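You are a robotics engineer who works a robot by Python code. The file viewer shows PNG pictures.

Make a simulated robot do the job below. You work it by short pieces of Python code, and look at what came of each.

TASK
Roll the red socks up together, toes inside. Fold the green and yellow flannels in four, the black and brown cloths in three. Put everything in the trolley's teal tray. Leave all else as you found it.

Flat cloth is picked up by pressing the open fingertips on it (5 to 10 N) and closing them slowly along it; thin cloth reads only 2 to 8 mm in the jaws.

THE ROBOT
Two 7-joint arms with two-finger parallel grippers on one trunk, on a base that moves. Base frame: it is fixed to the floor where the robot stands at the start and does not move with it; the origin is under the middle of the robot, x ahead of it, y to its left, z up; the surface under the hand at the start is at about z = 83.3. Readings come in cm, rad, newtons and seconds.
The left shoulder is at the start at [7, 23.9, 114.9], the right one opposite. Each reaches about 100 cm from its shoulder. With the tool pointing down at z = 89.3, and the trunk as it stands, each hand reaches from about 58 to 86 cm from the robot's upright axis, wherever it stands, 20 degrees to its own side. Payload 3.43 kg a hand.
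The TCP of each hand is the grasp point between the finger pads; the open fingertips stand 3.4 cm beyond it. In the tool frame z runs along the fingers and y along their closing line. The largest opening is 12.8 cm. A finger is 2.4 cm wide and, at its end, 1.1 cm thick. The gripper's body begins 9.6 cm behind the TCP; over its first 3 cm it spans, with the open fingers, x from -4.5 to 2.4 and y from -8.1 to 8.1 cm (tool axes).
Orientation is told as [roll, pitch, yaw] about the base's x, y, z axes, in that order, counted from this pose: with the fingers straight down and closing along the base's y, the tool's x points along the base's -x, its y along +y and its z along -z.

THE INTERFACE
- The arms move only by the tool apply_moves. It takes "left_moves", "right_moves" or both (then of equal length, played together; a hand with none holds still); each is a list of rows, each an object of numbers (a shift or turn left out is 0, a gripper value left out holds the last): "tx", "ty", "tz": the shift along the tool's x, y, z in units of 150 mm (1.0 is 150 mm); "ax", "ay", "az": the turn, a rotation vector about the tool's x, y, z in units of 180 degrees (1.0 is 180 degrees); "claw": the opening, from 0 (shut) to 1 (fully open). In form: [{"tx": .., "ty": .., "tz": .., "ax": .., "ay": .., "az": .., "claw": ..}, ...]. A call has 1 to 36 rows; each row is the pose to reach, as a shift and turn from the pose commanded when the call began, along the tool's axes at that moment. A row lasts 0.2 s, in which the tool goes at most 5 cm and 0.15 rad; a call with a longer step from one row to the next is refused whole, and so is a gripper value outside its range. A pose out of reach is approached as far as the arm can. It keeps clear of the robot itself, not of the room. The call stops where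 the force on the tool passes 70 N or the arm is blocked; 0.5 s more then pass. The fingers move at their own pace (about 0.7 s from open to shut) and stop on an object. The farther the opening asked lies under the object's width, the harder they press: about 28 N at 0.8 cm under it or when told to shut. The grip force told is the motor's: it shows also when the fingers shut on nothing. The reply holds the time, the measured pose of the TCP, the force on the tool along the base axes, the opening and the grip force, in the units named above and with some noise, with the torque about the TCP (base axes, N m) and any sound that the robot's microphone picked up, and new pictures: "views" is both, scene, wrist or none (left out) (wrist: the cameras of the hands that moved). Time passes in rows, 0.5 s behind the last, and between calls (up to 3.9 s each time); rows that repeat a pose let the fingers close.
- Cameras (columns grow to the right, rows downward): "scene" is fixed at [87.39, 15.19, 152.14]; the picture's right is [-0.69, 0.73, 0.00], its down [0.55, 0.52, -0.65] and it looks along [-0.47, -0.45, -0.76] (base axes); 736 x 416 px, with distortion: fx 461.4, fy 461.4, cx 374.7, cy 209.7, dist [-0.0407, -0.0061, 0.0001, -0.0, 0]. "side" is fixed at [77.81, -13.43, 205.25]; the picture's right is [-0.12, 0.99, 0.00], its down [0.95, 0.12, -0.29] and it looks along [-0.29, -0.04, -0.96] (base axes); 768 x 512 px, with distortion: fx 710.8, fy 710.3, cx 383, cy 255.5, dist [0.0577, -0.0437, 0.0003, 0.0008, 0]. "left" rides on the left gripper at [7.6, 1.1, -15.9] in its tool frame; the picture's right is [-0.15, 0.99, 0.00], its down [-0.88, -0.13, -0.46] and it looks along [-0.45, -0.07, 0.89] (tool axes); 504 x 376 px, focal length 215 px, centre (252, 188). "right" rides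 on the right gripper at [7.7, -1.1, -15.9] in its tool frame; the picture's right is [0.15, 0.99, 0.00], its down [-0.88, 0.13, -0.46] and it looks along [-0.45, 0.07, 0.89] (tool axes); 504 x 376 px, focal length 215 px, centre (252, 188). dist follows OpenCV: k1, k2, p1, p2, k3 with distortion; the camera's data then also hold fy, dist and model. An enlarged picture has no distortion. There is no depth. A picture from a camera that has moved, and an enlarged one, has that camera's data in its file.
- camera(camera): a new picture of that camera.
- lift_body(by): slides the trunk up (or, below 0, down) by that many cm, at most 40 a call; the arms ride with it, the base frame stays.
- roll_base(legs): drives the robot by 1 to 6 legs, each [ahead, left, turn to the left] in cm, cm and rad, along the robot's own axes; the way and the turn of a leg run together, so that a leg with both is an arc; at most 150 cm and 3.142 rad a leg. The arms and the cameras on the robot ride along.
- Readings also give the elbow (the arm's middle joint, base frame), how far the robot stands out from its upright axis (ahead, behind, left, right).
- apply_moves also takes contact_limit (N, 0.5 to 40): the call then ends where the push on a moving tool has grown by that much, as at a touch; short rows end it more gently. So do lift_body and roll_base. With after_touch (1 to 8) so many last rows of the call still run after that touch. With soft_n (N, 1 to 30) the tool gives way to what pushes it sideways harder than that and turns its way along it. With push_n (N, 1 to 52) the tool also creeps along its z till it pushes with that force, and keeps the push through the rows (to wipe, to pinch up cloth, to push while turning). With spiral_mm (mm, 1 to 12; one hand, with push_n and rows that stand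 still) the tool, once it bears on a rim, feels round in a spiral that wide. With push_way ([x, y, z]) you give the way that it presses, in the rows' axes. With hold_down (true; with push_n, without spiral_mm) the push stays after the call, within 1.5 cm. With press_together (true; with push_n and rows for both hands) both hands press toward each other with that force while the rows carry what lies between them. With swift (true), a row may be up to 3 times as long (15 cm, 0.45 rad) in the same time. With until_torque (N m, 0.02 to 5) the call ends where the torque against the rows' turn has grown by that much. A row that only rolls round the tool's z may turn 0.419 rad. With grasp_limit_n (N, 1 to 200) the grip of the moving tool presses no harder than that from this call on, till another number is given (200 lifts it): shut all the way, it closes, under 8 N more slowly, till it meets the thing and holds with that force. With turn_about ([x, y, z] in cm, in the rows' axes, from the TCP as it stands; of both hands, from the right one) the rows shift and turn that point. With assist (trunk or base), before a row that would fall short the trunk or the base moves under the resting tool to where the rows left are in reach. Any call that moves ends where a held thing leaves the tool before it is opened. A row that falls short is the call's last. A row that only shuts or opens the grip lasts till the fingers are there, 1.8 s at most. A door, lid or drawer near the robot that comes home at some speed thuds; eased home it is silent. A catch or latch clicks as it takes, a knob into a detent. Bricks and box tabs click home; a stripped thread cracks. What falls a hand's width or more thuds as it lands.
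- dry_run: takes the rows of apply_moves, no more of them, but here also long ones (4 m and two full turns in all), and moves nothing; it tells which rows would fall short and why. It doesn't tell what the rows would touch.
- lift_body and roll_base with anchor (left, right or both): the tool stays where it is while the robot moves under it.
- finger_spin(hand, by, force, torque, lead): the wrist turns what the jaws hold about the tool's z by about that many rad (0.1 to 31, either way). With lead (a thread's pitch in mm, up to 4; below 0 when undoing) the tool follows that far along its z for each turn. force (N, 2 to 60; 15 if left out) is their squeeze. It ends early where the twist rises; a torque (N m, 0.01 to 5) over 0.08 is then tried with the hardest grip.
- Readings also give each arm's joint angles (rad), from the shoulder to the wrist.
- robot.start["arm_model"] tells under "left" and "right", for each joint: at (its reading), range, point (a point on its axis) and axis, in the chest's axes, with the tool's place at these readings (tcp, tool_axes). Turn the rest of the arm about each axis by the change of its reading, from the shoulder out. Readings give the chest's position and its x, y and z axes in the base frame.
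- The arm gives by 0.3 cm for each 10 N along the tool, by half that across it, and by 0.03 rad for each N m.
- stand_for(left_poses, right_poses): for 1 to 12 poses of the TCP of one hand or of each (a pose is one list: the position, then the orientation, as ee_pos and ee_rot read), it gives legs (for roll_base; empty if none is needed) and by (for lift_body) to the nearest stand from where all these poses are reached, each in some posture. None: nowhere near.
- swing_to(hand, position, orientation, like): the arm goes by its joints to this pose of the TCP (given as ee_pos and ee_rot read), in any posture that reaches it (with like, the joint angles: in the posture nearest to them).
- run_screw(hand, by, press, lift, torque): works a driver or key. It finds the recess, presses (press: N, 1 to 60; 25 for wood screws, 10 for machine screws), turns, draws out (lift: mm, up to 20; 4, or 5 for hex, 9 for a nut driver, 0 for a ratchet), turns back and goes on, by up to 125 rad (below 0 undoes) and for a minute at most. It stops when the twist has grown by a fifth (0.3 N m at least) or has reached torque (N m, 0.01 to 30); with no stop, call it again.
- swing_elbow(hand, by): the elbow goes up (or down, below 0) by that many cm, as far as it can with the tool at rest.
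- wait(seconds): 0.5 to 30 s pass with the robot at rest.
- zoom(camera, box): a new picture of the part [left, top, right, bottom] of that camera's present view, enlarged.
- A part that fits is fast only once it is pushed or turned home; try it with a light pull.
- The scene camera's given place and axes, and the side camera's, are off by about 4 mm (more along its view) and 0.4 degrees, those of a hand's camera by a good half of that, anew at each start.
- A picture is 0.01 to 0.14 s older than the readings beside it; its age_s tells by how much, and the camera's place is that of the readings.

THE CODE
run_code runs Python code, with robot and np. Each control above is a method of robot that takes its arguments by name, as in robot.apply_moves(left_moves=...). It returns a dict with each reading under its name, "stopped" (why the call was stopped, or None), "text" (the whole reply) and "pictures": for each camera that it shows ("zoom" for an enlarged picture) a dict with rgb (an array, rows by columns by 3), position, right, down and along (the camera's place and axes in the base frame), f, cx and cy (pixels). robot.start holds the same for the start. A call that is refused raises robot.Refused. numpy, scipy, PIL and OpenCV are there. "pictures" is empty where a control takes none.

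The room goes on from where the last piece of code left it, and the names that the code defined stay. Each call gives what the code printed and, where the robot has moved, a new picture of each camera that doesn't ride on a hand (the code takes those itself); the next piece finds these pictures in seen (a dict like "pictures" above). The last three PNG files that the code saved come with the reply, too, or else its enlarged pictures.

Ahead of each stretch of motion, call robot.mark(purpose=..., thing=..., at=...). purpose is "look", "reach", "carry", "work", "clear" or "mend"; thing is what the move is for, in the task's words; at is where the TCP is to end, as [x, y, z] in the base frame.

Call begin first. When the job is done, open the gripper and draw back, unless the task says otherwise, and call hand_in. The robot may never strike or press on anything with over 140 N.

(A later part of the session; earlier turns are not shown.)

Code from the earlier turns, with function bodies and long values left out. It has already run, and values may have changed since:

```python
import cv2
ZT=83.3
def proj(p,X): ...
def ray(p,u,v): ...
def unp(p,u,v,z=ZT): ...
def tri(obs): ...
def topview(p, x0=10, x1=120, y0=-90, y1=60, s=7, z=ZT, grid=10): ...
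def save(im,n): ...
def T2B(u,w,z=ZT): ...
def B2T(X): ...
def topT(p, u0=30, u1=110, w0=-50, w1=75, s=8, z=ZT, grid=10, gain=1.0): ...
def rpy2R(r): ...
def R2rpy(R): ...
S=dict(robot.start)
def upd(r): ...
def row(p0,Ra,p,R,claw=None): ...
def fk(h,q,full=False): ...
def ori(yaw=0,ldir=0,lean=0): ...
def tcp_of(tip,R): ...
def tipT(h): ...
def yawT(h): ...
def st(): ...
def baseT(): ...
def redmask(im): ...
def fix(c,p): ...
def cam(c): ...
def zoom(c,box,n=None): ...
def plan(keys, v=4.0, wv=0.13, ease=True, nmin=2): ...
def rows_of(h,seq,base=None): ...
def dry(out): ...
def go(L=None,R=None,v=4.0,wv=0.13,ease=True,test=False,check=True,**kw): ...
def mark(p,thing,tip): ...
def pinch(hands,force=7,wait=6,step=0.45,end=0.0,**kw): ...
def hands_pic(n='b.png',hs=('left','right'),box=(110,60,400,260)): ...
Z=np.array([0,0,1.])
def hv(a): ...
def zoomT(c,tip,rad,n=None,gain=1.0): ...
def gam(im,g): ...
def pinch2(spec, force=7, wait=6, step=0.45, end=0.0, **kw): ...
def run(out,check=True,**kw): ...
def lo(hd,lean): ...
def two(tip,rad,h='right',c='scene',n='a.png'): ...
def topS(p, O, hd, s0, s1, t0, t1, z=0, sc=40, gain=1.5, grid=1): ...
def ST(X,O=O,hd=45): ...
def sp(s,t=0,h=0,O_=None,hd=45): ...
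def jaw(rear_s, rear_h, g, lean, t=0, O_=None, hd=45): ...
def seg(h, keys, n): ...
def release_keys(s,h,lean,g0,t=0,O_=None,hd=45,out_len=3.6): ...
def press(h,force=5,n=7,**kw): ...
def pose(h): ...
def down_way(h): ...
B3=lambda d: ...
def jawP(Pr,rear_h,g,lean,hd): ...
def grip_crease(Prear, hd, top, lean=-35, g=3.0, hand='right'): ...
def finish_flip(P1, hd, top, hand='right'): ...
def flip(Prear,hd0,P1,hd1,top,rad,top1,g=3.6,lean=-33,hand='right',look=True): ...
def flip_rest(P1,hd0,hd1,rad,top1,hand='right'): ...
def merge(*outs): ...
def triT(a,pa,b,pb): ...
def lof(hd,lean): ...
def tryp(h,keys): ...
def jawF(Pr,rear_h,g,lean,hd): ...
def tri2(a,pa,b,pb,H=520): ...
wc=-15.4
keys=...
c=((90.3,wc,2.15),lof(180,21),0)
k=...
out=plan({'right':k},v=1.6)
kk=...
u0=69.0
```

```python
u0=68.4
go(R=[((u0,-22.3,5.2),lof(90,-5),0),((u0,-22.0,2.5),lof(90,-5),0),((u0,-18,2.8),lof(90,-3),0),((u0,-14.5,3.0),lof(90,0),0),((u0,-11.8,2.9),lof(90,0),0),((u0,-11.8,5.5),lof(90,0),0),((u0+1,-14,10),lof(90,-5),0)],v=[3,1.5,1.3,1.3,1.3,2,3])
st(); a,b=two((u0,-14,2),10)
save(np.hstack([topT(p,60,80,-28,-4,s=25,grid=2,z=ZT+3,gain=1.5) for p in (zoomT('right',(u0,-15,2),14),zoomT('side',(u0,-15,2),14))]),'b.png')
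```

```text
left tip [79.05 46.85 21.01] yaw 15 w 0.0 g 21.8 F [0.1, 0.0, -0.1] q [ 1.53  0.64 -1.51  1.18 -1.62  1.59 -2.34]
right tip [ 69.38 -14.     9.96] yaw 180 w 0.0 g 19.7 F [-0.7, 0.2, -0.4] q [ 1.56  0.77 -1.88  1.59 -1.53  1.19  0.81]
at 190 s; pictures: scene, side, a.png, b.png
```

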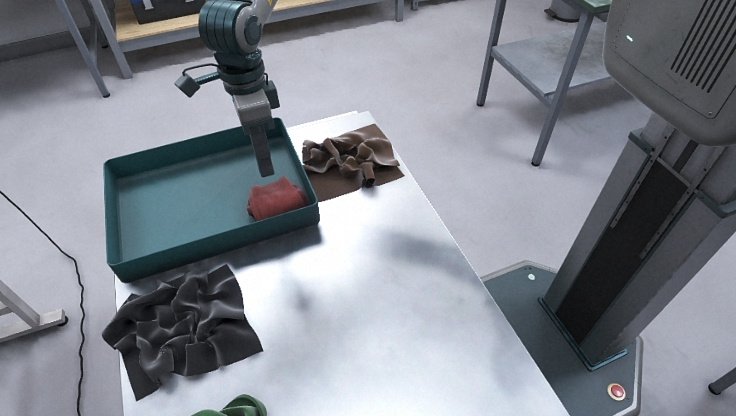

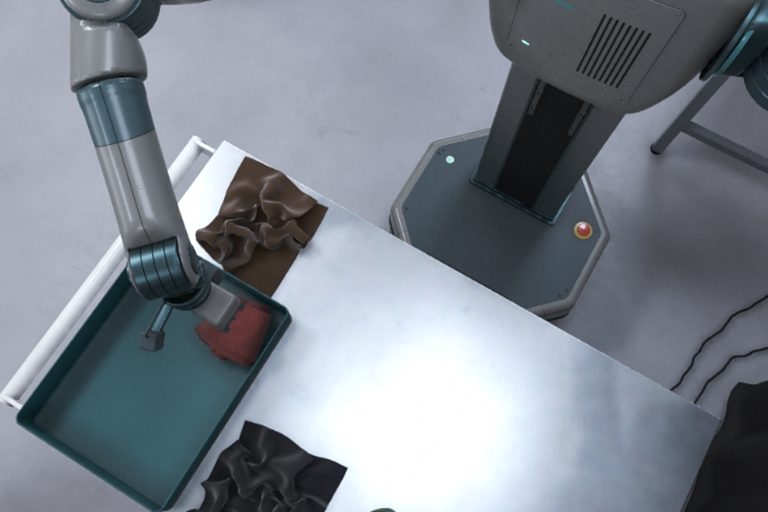

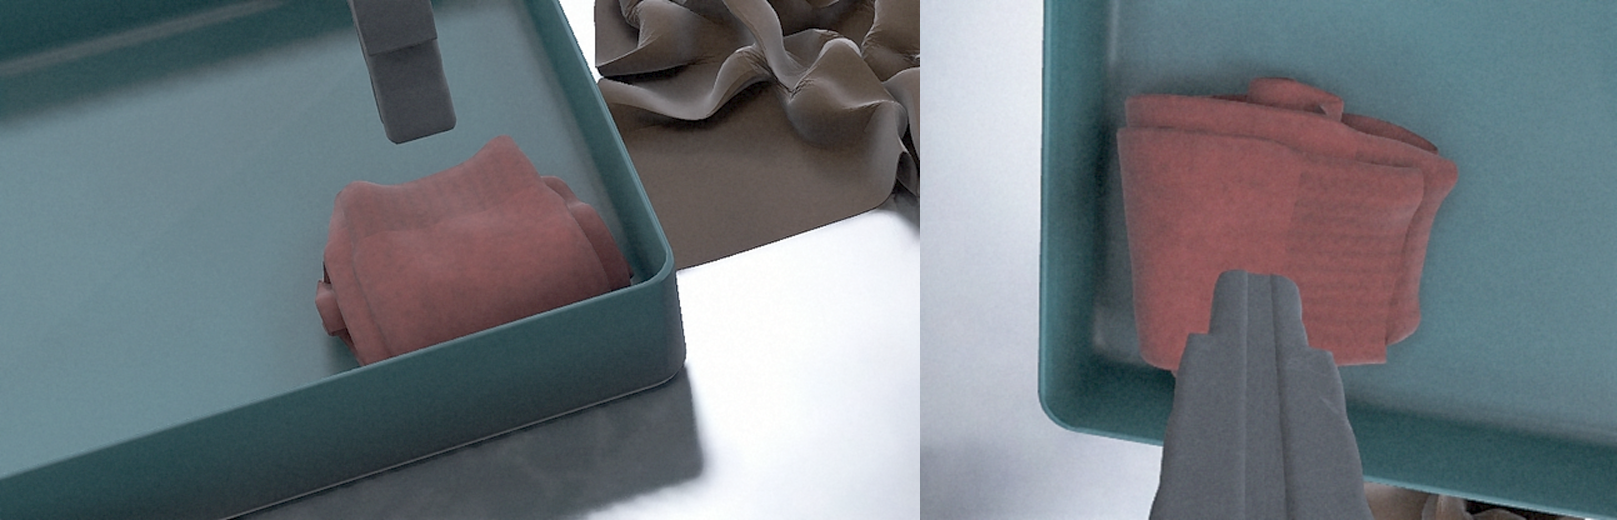

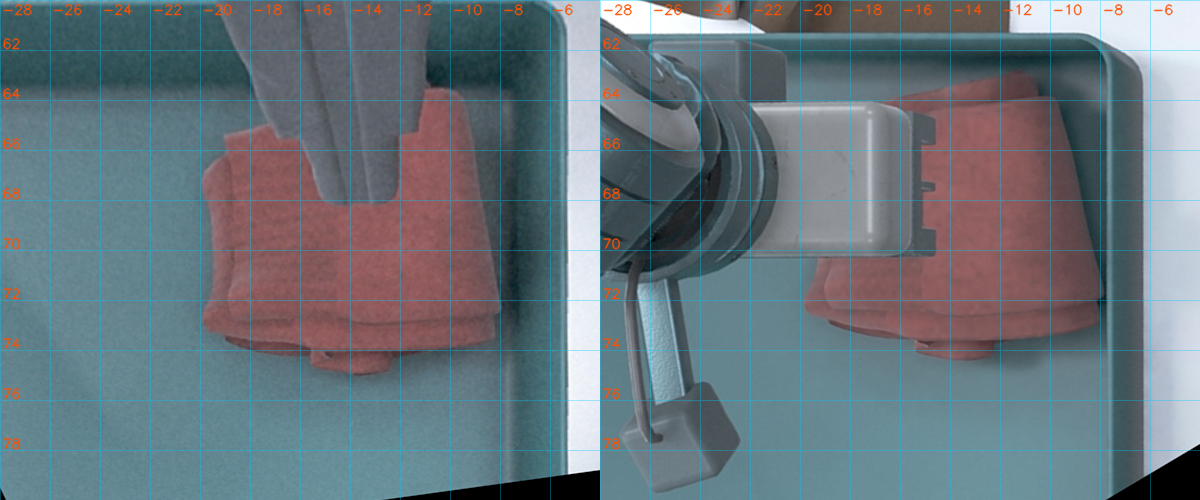

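```python
u0=69.3
go(R=[((u0,-18.9,6.0),lof(90,-12),0),((u0,-19.3,3.6),lof(90,-15),0),((u0,-19.7,1.7),lof(90,-15),0),((u0,-18.2,1.15),lof(90,-15),0),((u0,-15.0,1.15),lof(90,-12),0),((u0,-18.5,1.6),lof(90,-15),0),((u0+1,-21,6),lof(90,-12),0),((u0+4,-19,12),lof(80,0),0)],v=[3,1.5,1.0,0.8,0.8,1.3,2,3])
st(); a,b=two((u0,-13,2),9)
save(np.hstack([topT(p,60,80,-28,-4,s=25,grid=2,z=ZT+3,gain=1.5) for p in (zoomT('right',(u0,-15,2),14),zoomT('side',(u0,-15,2),14))]),'b.png')
```

```text
left tip [79.05 46.84 21.02] yaw 15 w 0.0 g 21.9 F [0.6, -0.1, 0.2] q [ 1.52  0.65 -1.51  1.18 -1.62  1.59 -2.34]
right tip [ 73.32 -19.05  12.05] yaw 170 w 0.0 g 20.2 F [-0.5, 0.0, -0.5] q [ 1.6   0.74 -1.9   1.43 -1.51  1.26  0.84]
at 195 s; pictures: scene, side, a.png, b.png
```

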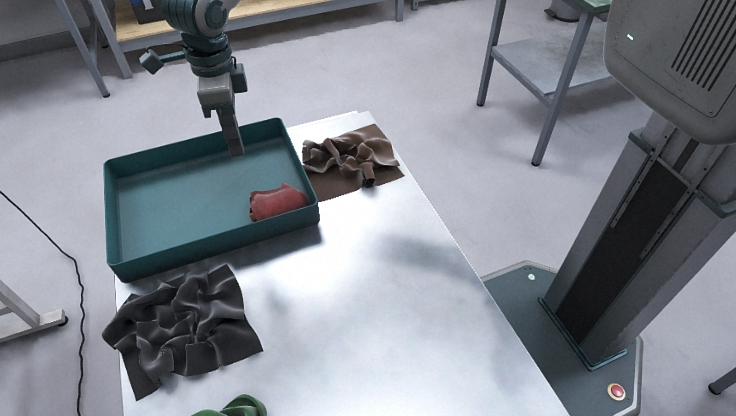

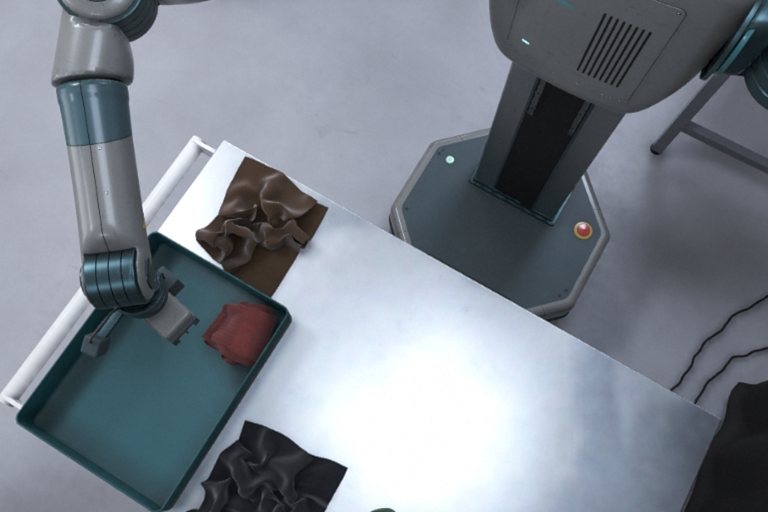

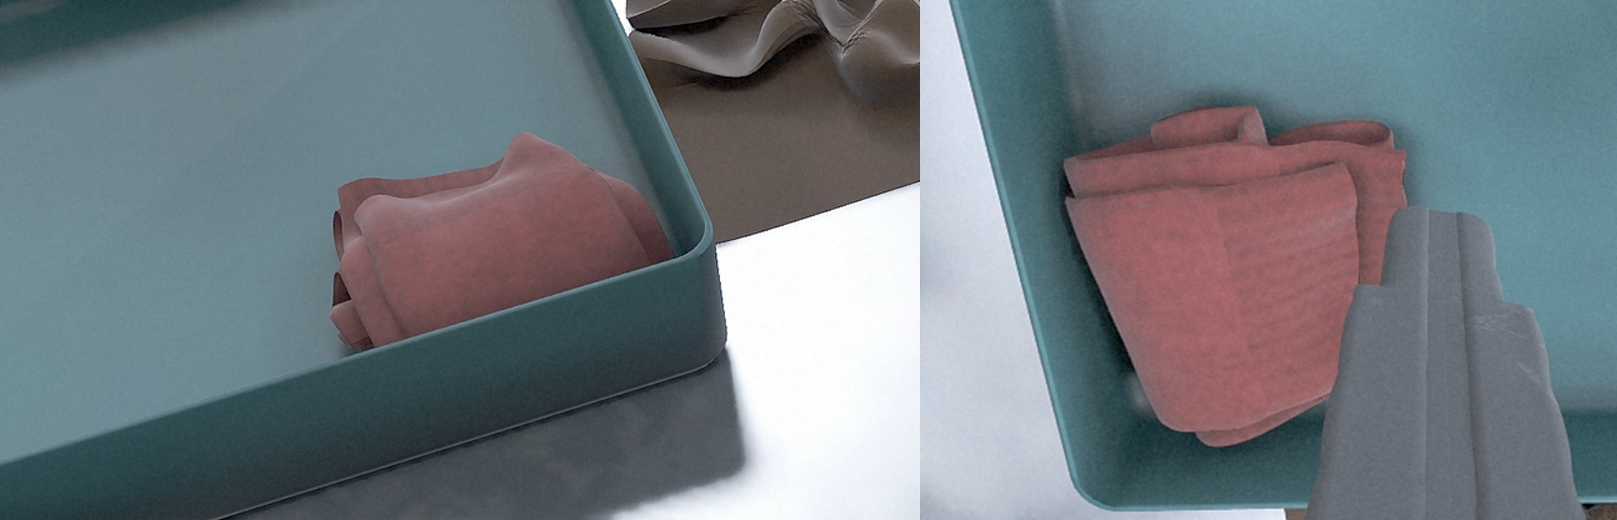

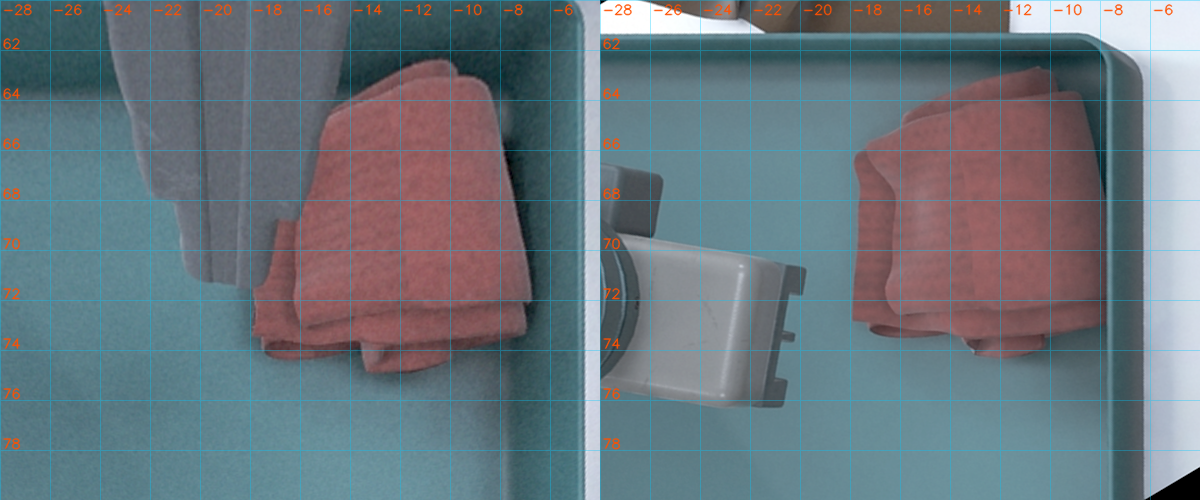

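```python
g1=zoomT('left',(90,26,1.5),11); save(gam(cv2.resize(g1['rgb'],None,fx=2.2,fy=2.2,interpolation=cv2.INTER_CUBIC),1.7),'a.png')
g2=zoom('scene',[180,380,290,416]); save(gam(g2['rgb'],1.7),'b.png')
```

```text
at 195 s; pictures: a.png, b.png
```

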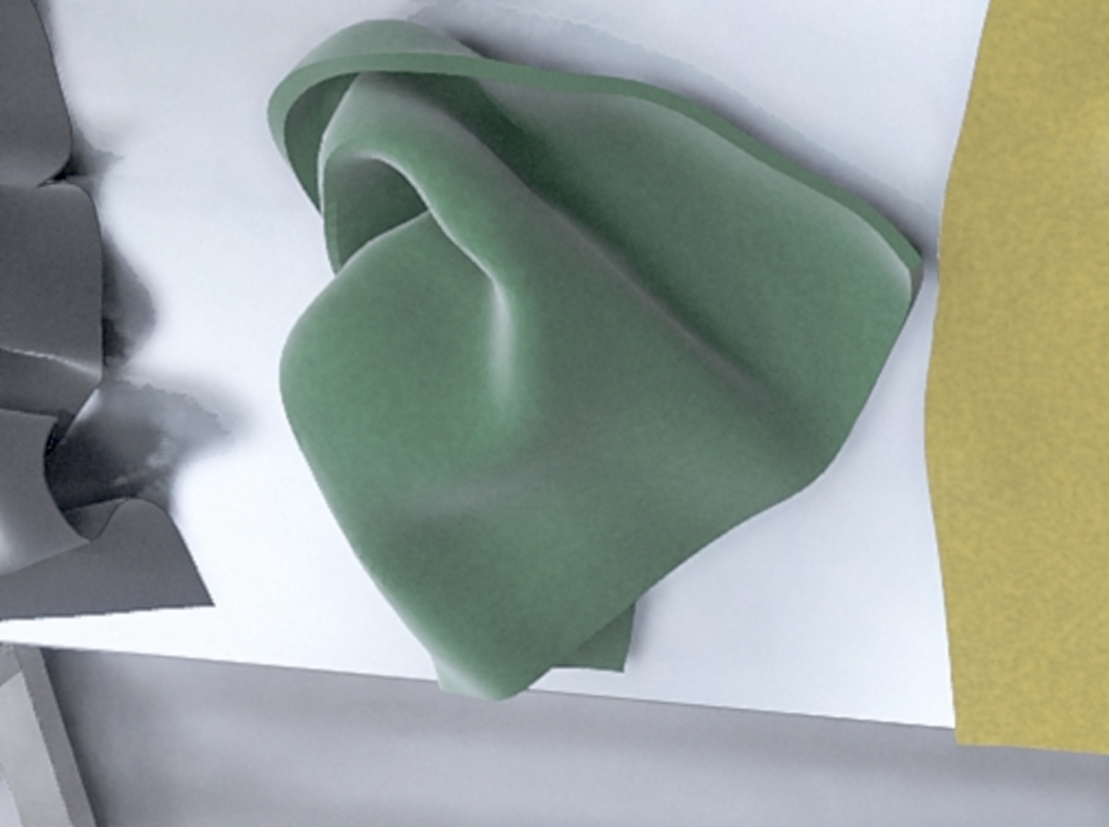

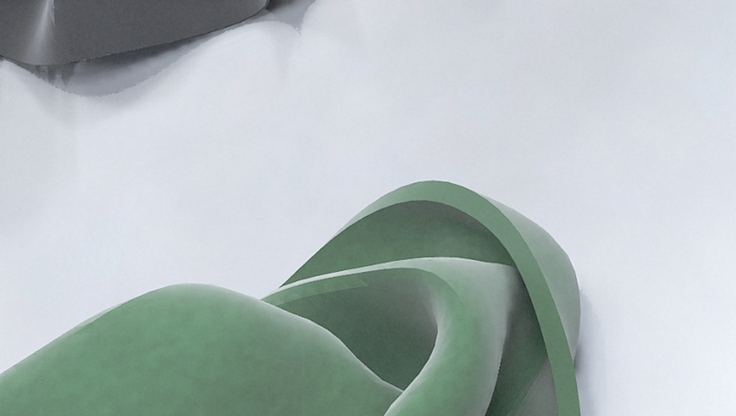

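```python
mark('reach','green flannel',(85.5,33.5,0.5))
go(L=[((81,40,16),ori(20,200,8),3),((84,35,9),ori(23,203,16),5)],R=[((66,-12,20),ori(-115,180,3),2),((58,-6,22),ori(-50),4)],v=4,wv=0.145)
st(); g3=zoomT('left',(87,30,1.5),10); save(gam(cv2.resize(g3['rgb'],None,fx=2.2,fy=2.2,interpolation=cv2.INTER_CUBIC),1.7),'a.png')
```

```text
left tip [83.95 35.09  8.98] yaw 23 w 4.89 g 0.0 F [-0.3, -0.1, -0.5] q [ 1.37  0.45 -1.6   1.22 -1.97  1.3  -1.89]
right tip [58.01 -5.94 21.94] yaw -50 w 3.89 g 0.0 F [-0.5, -0.3, 0.3] q [ 1.77  0.75 -1.83  2.06 -1.51  1.39 -0.98]
at 200 s; pictures: scene, side, a.png
```

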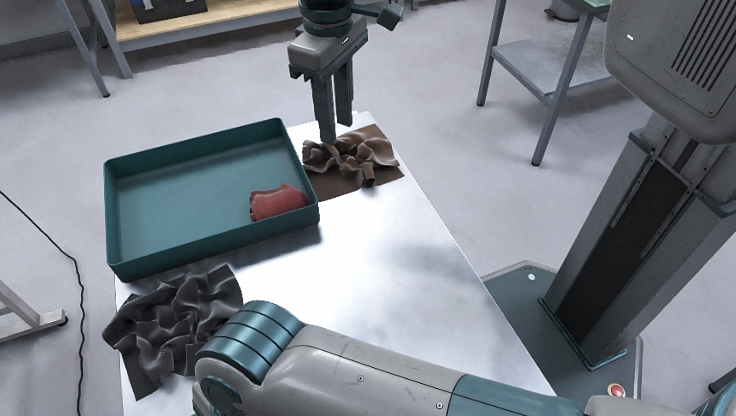

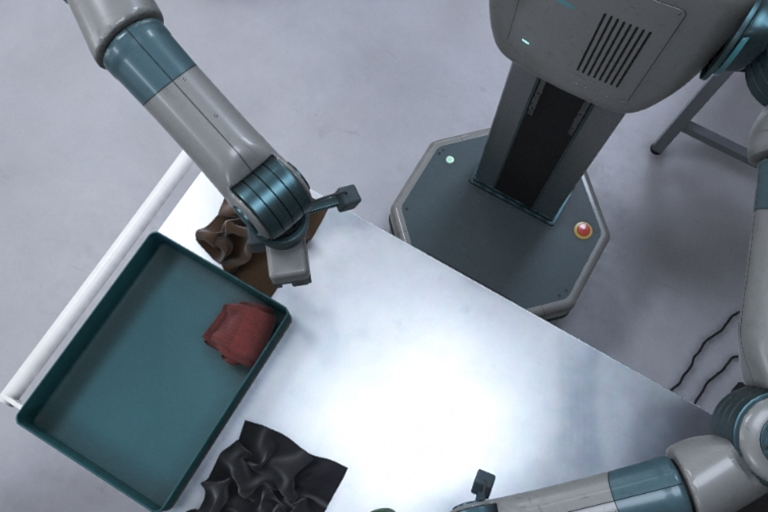

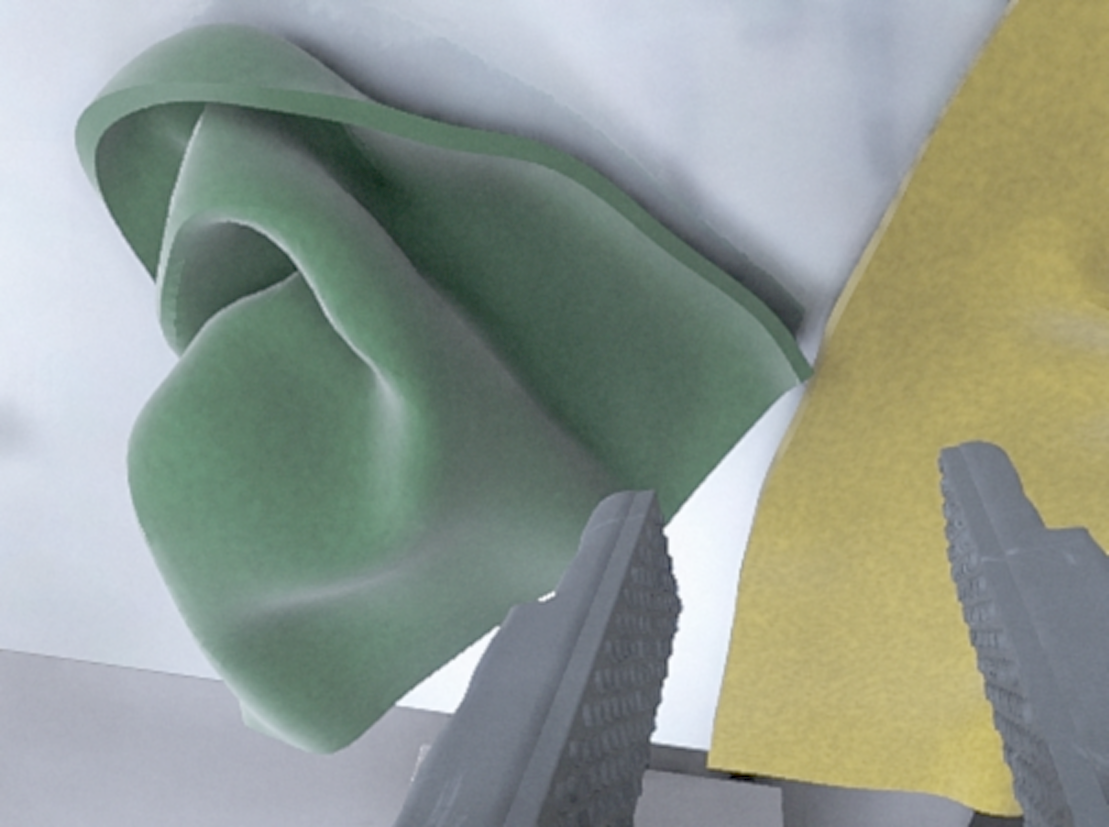

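```python
def triP(*obs):
    X,e=tri([(p,u/k,v/k) for p,u,v,k in obs]); t=B2T(X); t[2]-=ZT; return t,np.round(e,2)
print('corner',triP((g1,920,262,2.2),(g3,810,378,2.2)))
print('edge kink',triP((g1,650,92,2.2),(g3,548,150,2.2)))
print('far tip',triP((g1,500,700,2.2),(g3,333,753,2.2)))
print('loop',triP((g1,372,152,2.2),(g3,225,220,2.2)))
print('yellow far right',triP((g1,956,744,2.2),(g3,708,768,2.2)))
save(topT(g3,78,102,16,42,s=35,grid=2,z=ZT+0.3,gain=1.5),'a.png')
```

```text
corner (array([84.44, 35.69,  1.74]), array([0.01, 0.01]))
edge kink (array([81.02, 29.11,  1.16]), array([0.07, 0.07]))
far tip (array([96.47, 25.51,  5.11]), array([0.16, 0.16]))
loop (array([82.63, 23.66,  3.83]), array([0.09, 0.09]))
yellow far right (array([99.73, 36.28,  0.77]), array([0.04, 0.04]))
at 200 s; pictures: a.png
```

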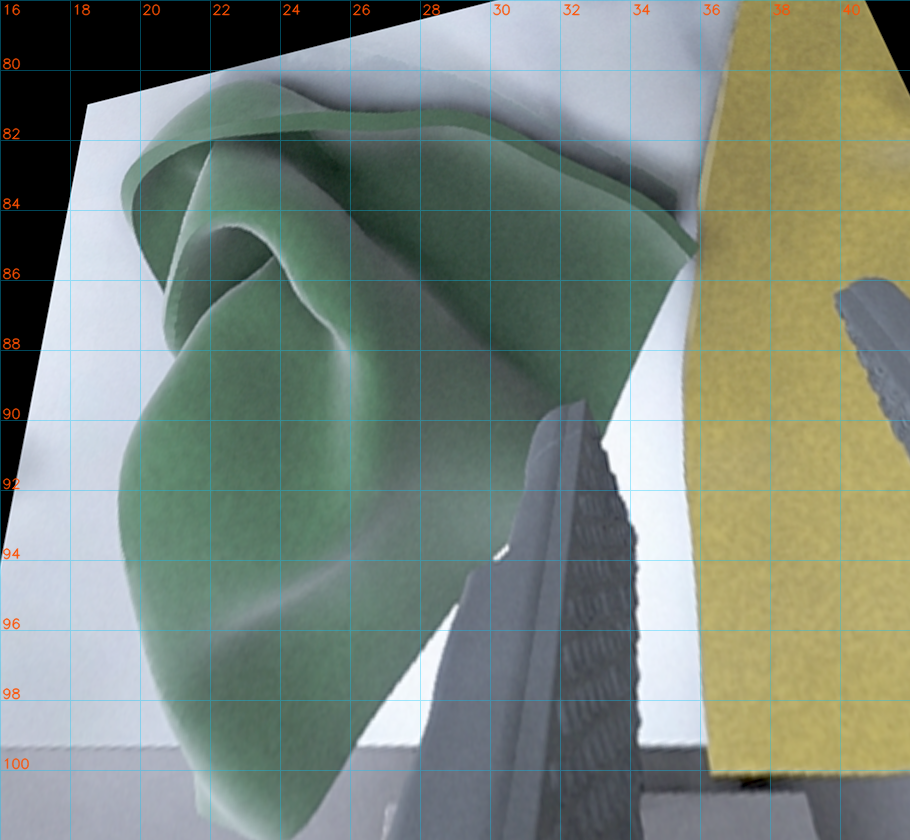

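```python
def jawH(Pr,rear_h,g,lean,hd,yaw):
    # outer finger's inner tip edge at Pr; hd points into the cloth; lean<0 leans outward
    a=np.radians(lean); return (np.array([Pr[0],Pr[1],0])+g/2*np.cos(a)*hv(hd)+(rear_h-g/2*np.sin(a))*Z,ori(yaw,hd,lean),g)
C=np.array([84.45,35.6,0]); hd=290; e=hv(hd)
k=[jawH(C-1.6*e,4,4.2,-26,hd,20),jawH(C-1.2*e,1.3,4.0,-30,hd,20),jawH(C+0.9*e,0.9,3.6,-30,hd,20)]
out=plan({'left':k},v=[2.5,1.5,1.0]); c=(k[-1][0]-0.2*Z,k[-1][1],0)
out['left']+=seg('left',[k[-1],(c[0],c[1],0.8),c,c],[4,1,1]); run(out); st()
print(S['left_gripper_width']); assert S['left_gripper_width']>0.15
mark('work','green flannel',(62,24,36))
go(L=[((82,33,9),ori(20,120,22),0),((72,28,27),ori(25,150,8),0),((62,24,37),ori(30),0)],v=[2.5,3.5,3.5])
st(); hands_pic('b.png',box=(0,0,504,376))
z=zoomT('side',(62,24,20),22,'a.png',1.4)
```

```text
left tip [85.35 33.41  1.57] yaw 20 w 0.27 g 22.3 F [-0.4, -0.5, 2.8] q [ 1.14  0.45 -1.29  0.79 -1.45  1.06 -2.64]
right tip [58.01 -5.91 21.95] yaw -50 w 3.89 g 0.0 F [-0.3, -0.1, 0.2] q [ 1.77  0.75 -1.83  2.06 -1.51  1.39 -0.98]
0.27
left tip [61.86 23.74 36.95] yaw 30 w 0.27 g 21.4 F [0.7, 0.2, -0.8] q [ 1.79  0.49 -1.47  1.78 -1.34  1.73 -1.3 ]
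right tip [57.99 -5.96 21.93] yaw -50 w 3.89 g 0.1 F [0.0, 0.3, -0.1] q [ 1.77  0.75 -1.83  2.05 -1.5   1.39 -0.98]
at 209 s; pictures: scene, side, b.png, a.png
```

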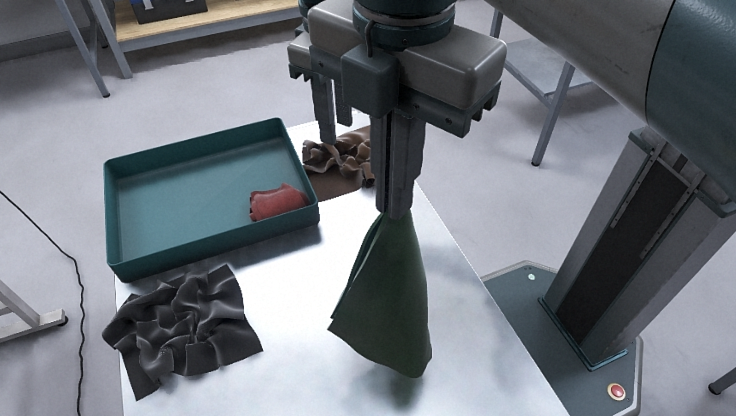

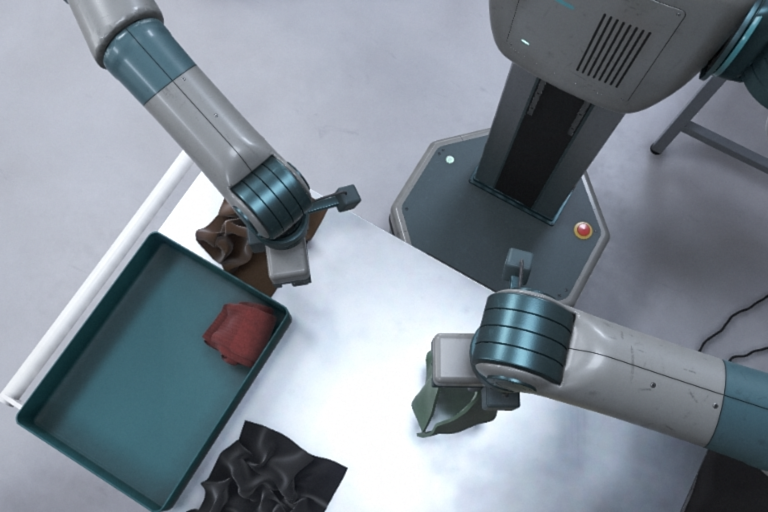

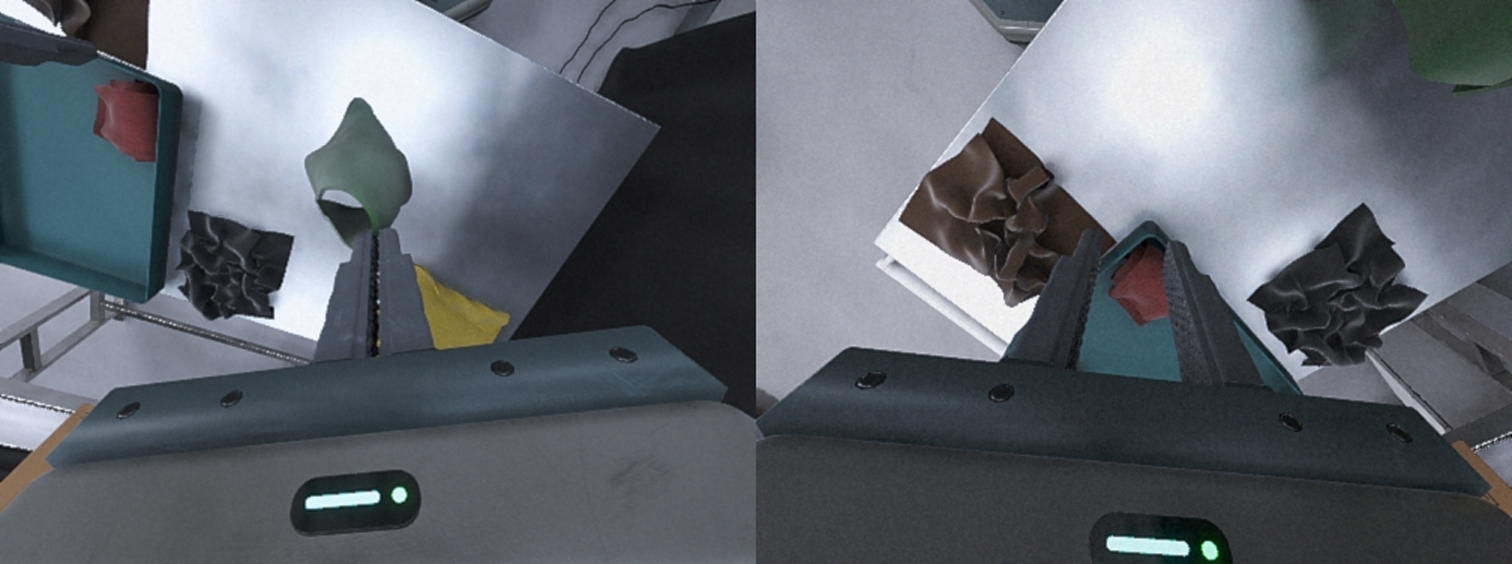

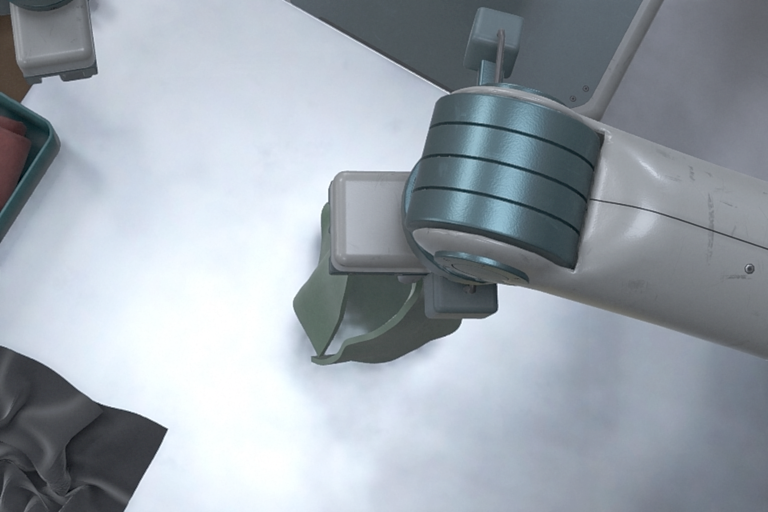

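```python
s1=zoom('scene',[290,200,470,390]); s2=zoom('side',[400,370,500,445]); s3=zoom('left',[190,55,290,175])
def row3(ps,H=600,g=1.7): return np.hstack([gam(cv2.resize(x['rgb'],(int(x['rgb'].shape[1]*H/x['rgb'].shape[0]),H),interpolation=cv2.INTER_CUBIC),g) for x in ps])
save(row3([s1]),'a.png'); save(row3([s2]),'b.png'); save(row3([s3]),'c.png')
```

```text
at 214 s; pictures: a.png, b.png, c.png
```

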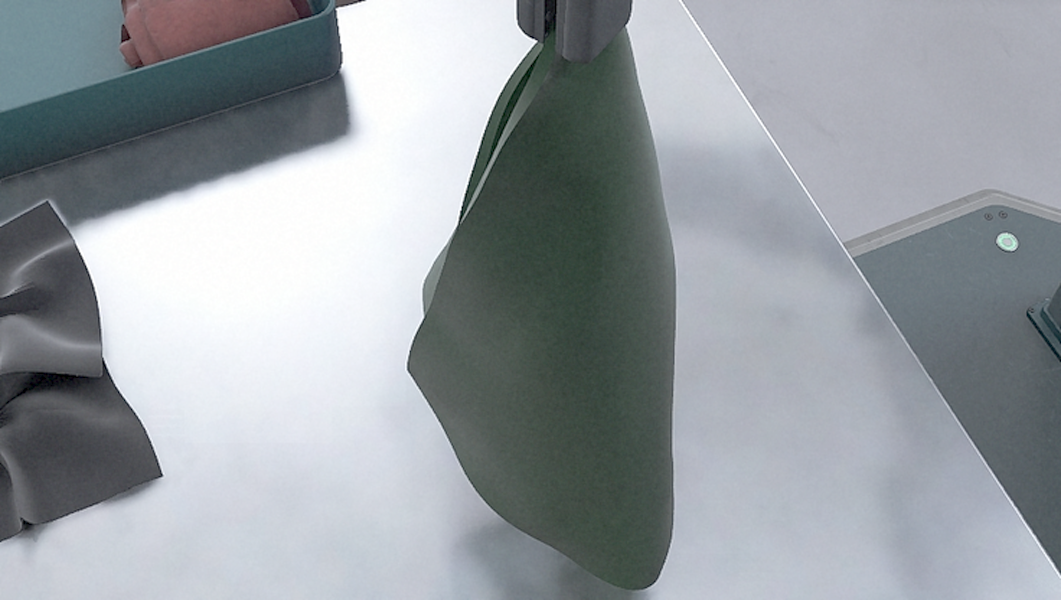

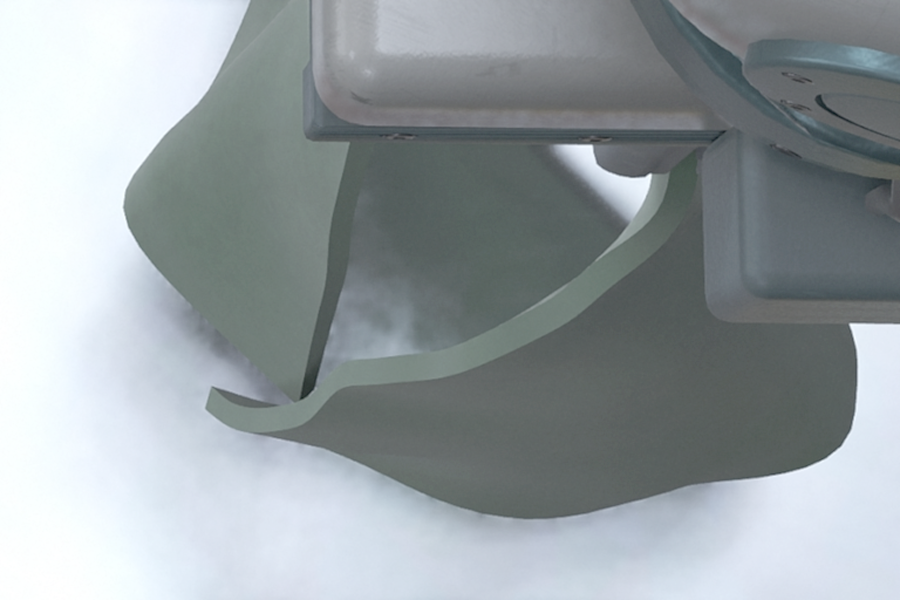

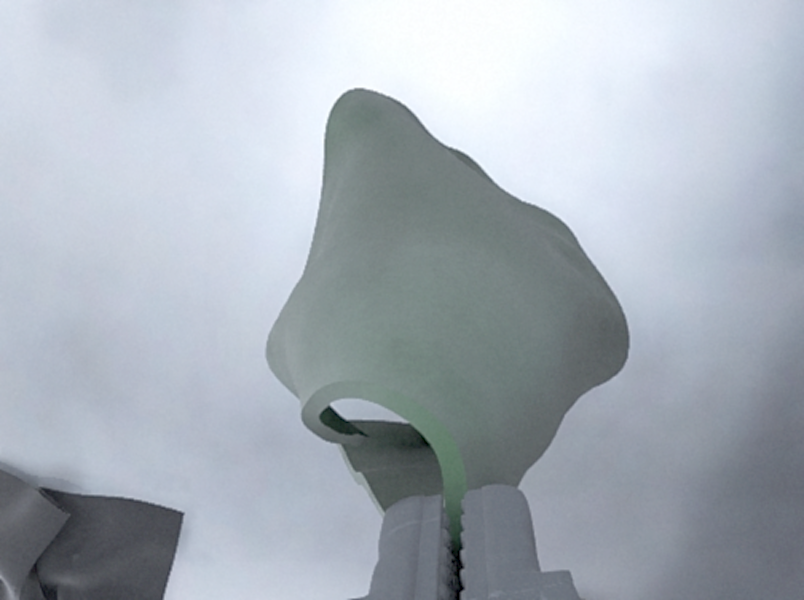

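```python
ks1=600/416; ks2=600/512; ks3=600/376
Cg,e_=triP((s1,408,368,ks1),(s2,208,400,ks2)); print('outer corner',Cg,e_)
print('inner corner',triP((s2,302,398,ks2),(s3,366,435,ks3)))
print('bottom',triP((s1,640,589,ks1),(s2,850,430,ks2)))
for nm,(u_,v_) in dict(a=(250,425),b=(300,412),c=(345,372),d=(450,360)).items():
    for hh in (0,2,4):
        t=B2T(unp(s2,u_/ks2,v_/ks2,ZT+Cg[2]+hh)); print(nm,hh,t[:2],(proj(s1,unp(s2,u_/ks2,v_/ks2,ZT+Cg[2]+hh))*ks1))
```

```text
outer corner [66.83 20.41 13.7 ] [0.02 0.02]
inner corner (array([66.12, 21.69, 15.91]), array([0.14, 0.14]))
bottom (array([60.85, 31.27,  9.62]), array([0.16, 0.16]))
a 0 [66.84 21.3 ] [414.82 386.09]
a 2 [67.   21.26] [408.12 363.69]
a 4 [67.17 21.23] [401.06 340.09]
b 0 [66.16 21.98] [435.85 394.1 ]
b 2 [66.34 21.93] [429.27 371.67]
b 4 [66.52 21.88] [422.34 348.03]
c 0 [65.1  22.34] [462.74 392.32]
c 2 [65.3  22.28] [456.36 369.9 ]
c 4 [65.5  22.23] [449.64 346.27]
d 0 [63.92 23.9 ] [503.66 414.33]
d 2 [64.14 23.82] [497.51 391.82]
d 4 [64.36 23.74] [491.04 368.1 ]
at 214 s; pictures: none, as the robot has not moved
```

```python
Rg=ori(-82,278,72); ez=np.array([*(-np.sin(np.radians(72))*hv(278)[:2]),-np.cos(np.radians(72))])
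mark('reach','green flannel',Cg)
go(R=[((65,5,18),ori(-75,275,45),3),(Cg-3.5*ez+np.array([0.1,0,-0.2]),Rg,2.8)],v=3.5,wv=0.14)
st(); r1=zoom('right',[130,40,380,230]); 
im=gam(cv2.resize(r1['rgb'],None,fx=2,fy=2,interpolation=cv2.INTER_CUBIC),1.7)
def dot(im,p,tip,k,col=(255,0,0)):
    u,v=proj(p,T2B(tip[0],tip[1],ZT+tip[2]))*k; cv2.circle(im,(int(u),int(v)),5,col,1)
dot(im,r1,Cg,2); save(im,'a.png')
s2=zoom('side',[370,360,500,455]); save(gam(s2['rgb'],1.6),'b.png')
```

```text
left tip [61.86 23.75 36.94] yaw 30 w 0.27 g 21.8 F [0.6, -0.1, -0.8] q [ 1.79  0.49 -1.47  1.79 -1.34  1.72 -1.29]
right tip [67.4  17.15 14.54] yaw -82 w 3.0 g 0.1 F [-2.3, 1.3, -1.0] q [ 1.03  0.55 -1.35  1.34 -0.69  0.91 -1.55]
at 217 s; pictures: scene, side, a.png, b.png
```

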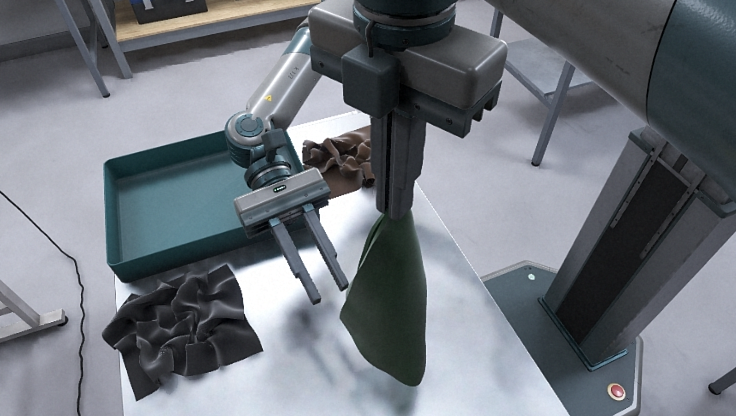

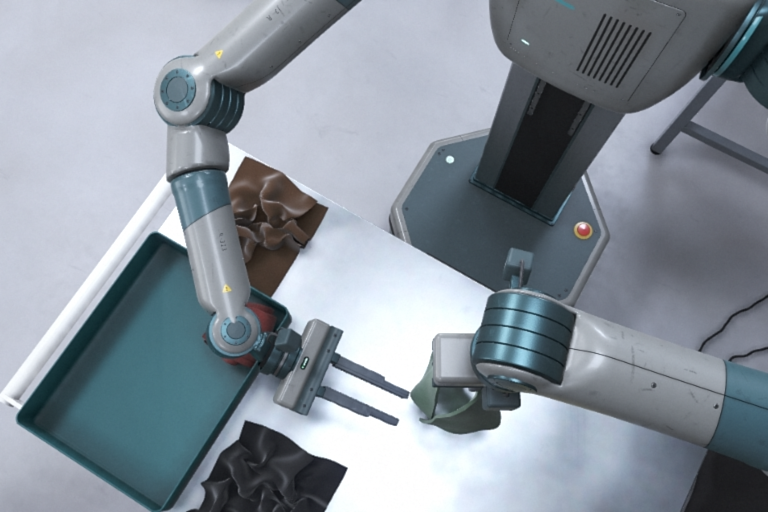

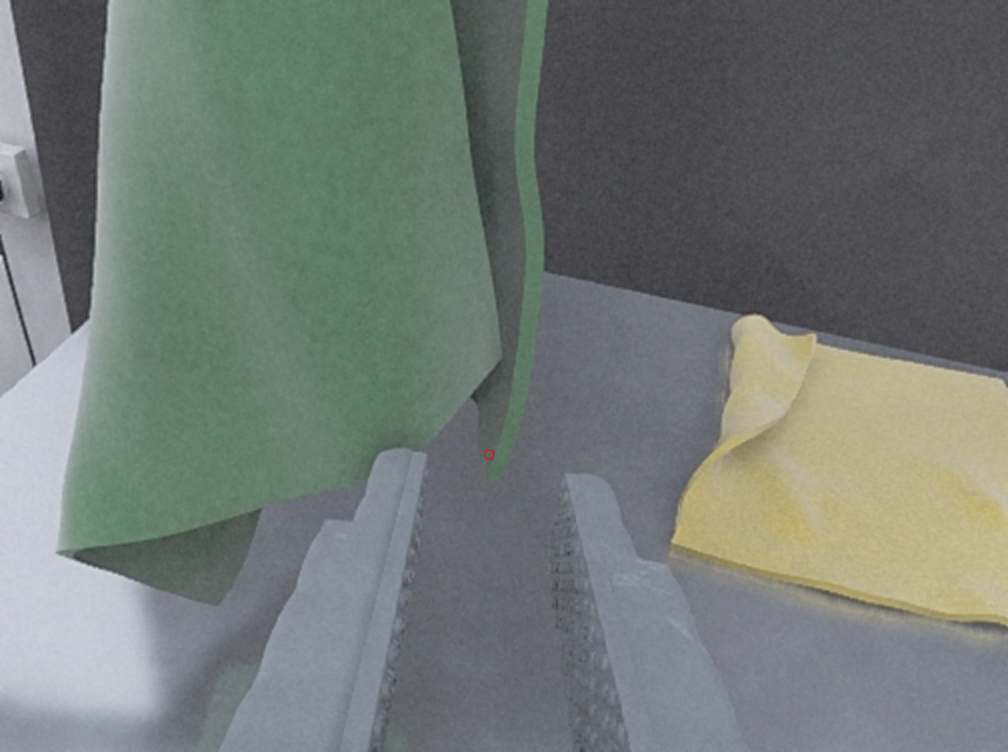

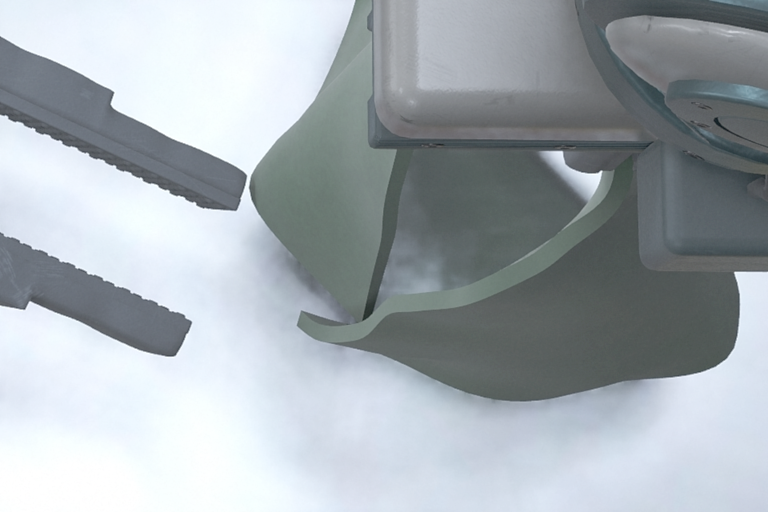

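```python
T=np.array([66.95,22.3,13.8])
k=[(T-2.2*ez+np.array([0.15,0,-0.4]),Rg,2.5),(T,Rg,2.3)]
out=plan({'right':k},v=1.6); out['right']+=seg('right',[k[-1],(T,Rg,0.6),(T,Rg,0),(T,Rg,0)],[2,1,1]); run(out); st()
r1=zoom('right',[130,40,380,230]); s2=zoom('side',[370,360,500,455]); save(row3([r1,s2],520),'a.png')
```

```text
left tip [61.88 23.78 36.92] yaw 30 w 0.27 g 22.0 F [0.6, -0.1, -0.9] q [ 1.79  0.49 -1.47  1.78 -1.34  1.72 -1.29]
right tip [66.94 22.31 13.77] yaw -82 w 0.0 g 21.6 F [-2.5, 1.1, -1.2] q [ 1.04  0.46 -1.38  1.33 -0.73  0.84 -1.51]
at 219 s; pictures: scene, side, a.png
```

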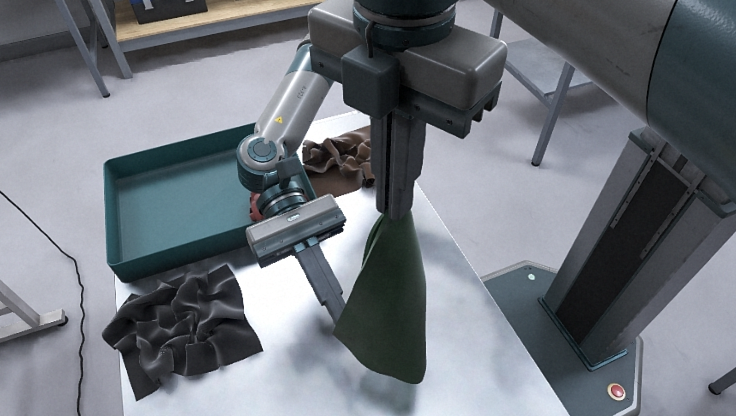

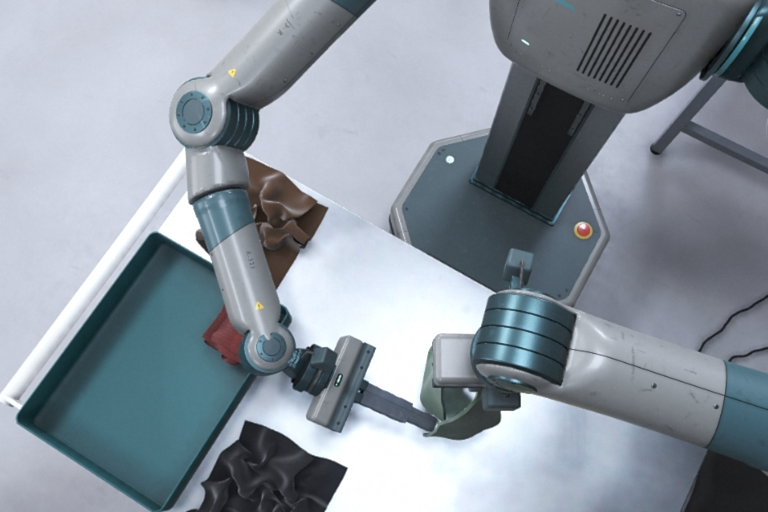

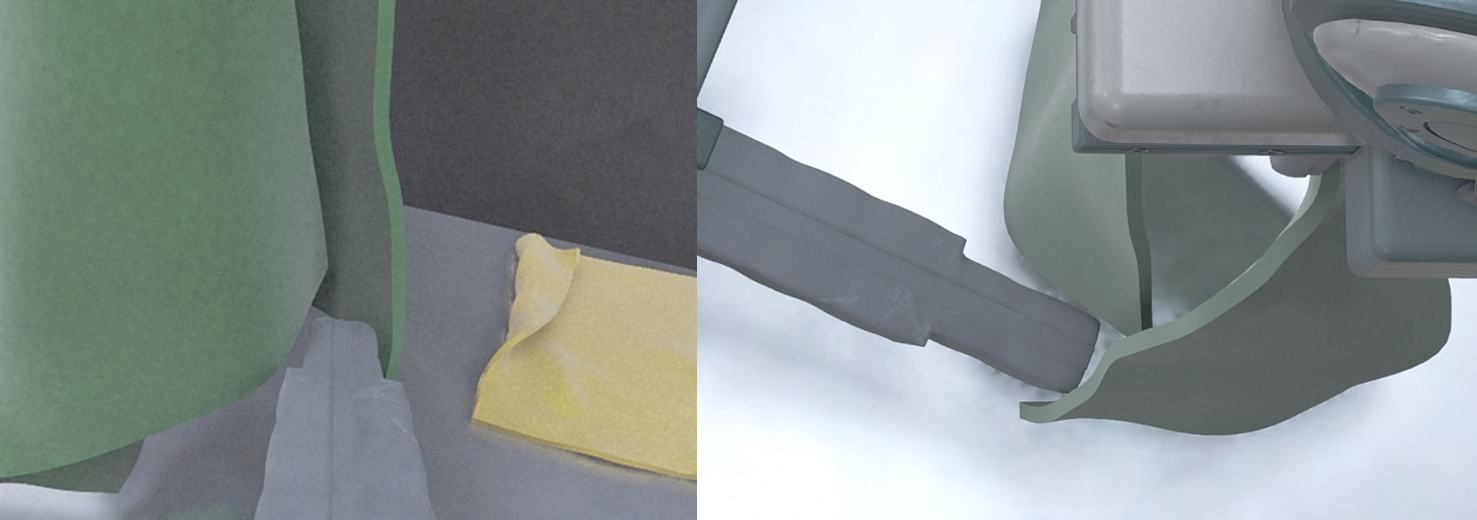

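```python
mark('mend','green flannel',Cg)
Rg=ori(-62,298,76); ez=np.array([*(-np.sin(np.radians(76))*hv(298)[:2]),-np.cos(np.radians(76))])
go(R=[((67.5,19.0,14.3),ori(-78,282,73),0.5),(Cg-2.2*ez+0.9*hv(28)+np.array([0,0,-0.1]),Rg,4.2)],v=1.6,wv=0.12)
robot.wait(seconds=1.0)
st(); r1=zoom('right',[130,40,380,230]); s2=zoom('side',[370,360,500,455]); s1=zoom('scene',[290,240,420,390]); save(row3([r1,s2,s1],420),'a.png')
```

```text
left tip [61.86 23.79 36.94] yaw 30 w 0.27 g 21.5 F [0.4, 0.0, -0.8] q [ 1.79  0.49 -1.47  1.79 -1.34  1.72 -1.29]
right tip [68.68 18.97 14.11] yaw -62 w 4.19 g 0.1 F [-2.9, 2.3, -1.4] q [ 1.11  0.21 -1.32  0.68 -0.64  1.52 -1.83]
at 223 s; pictures: scene, side, a.png
```

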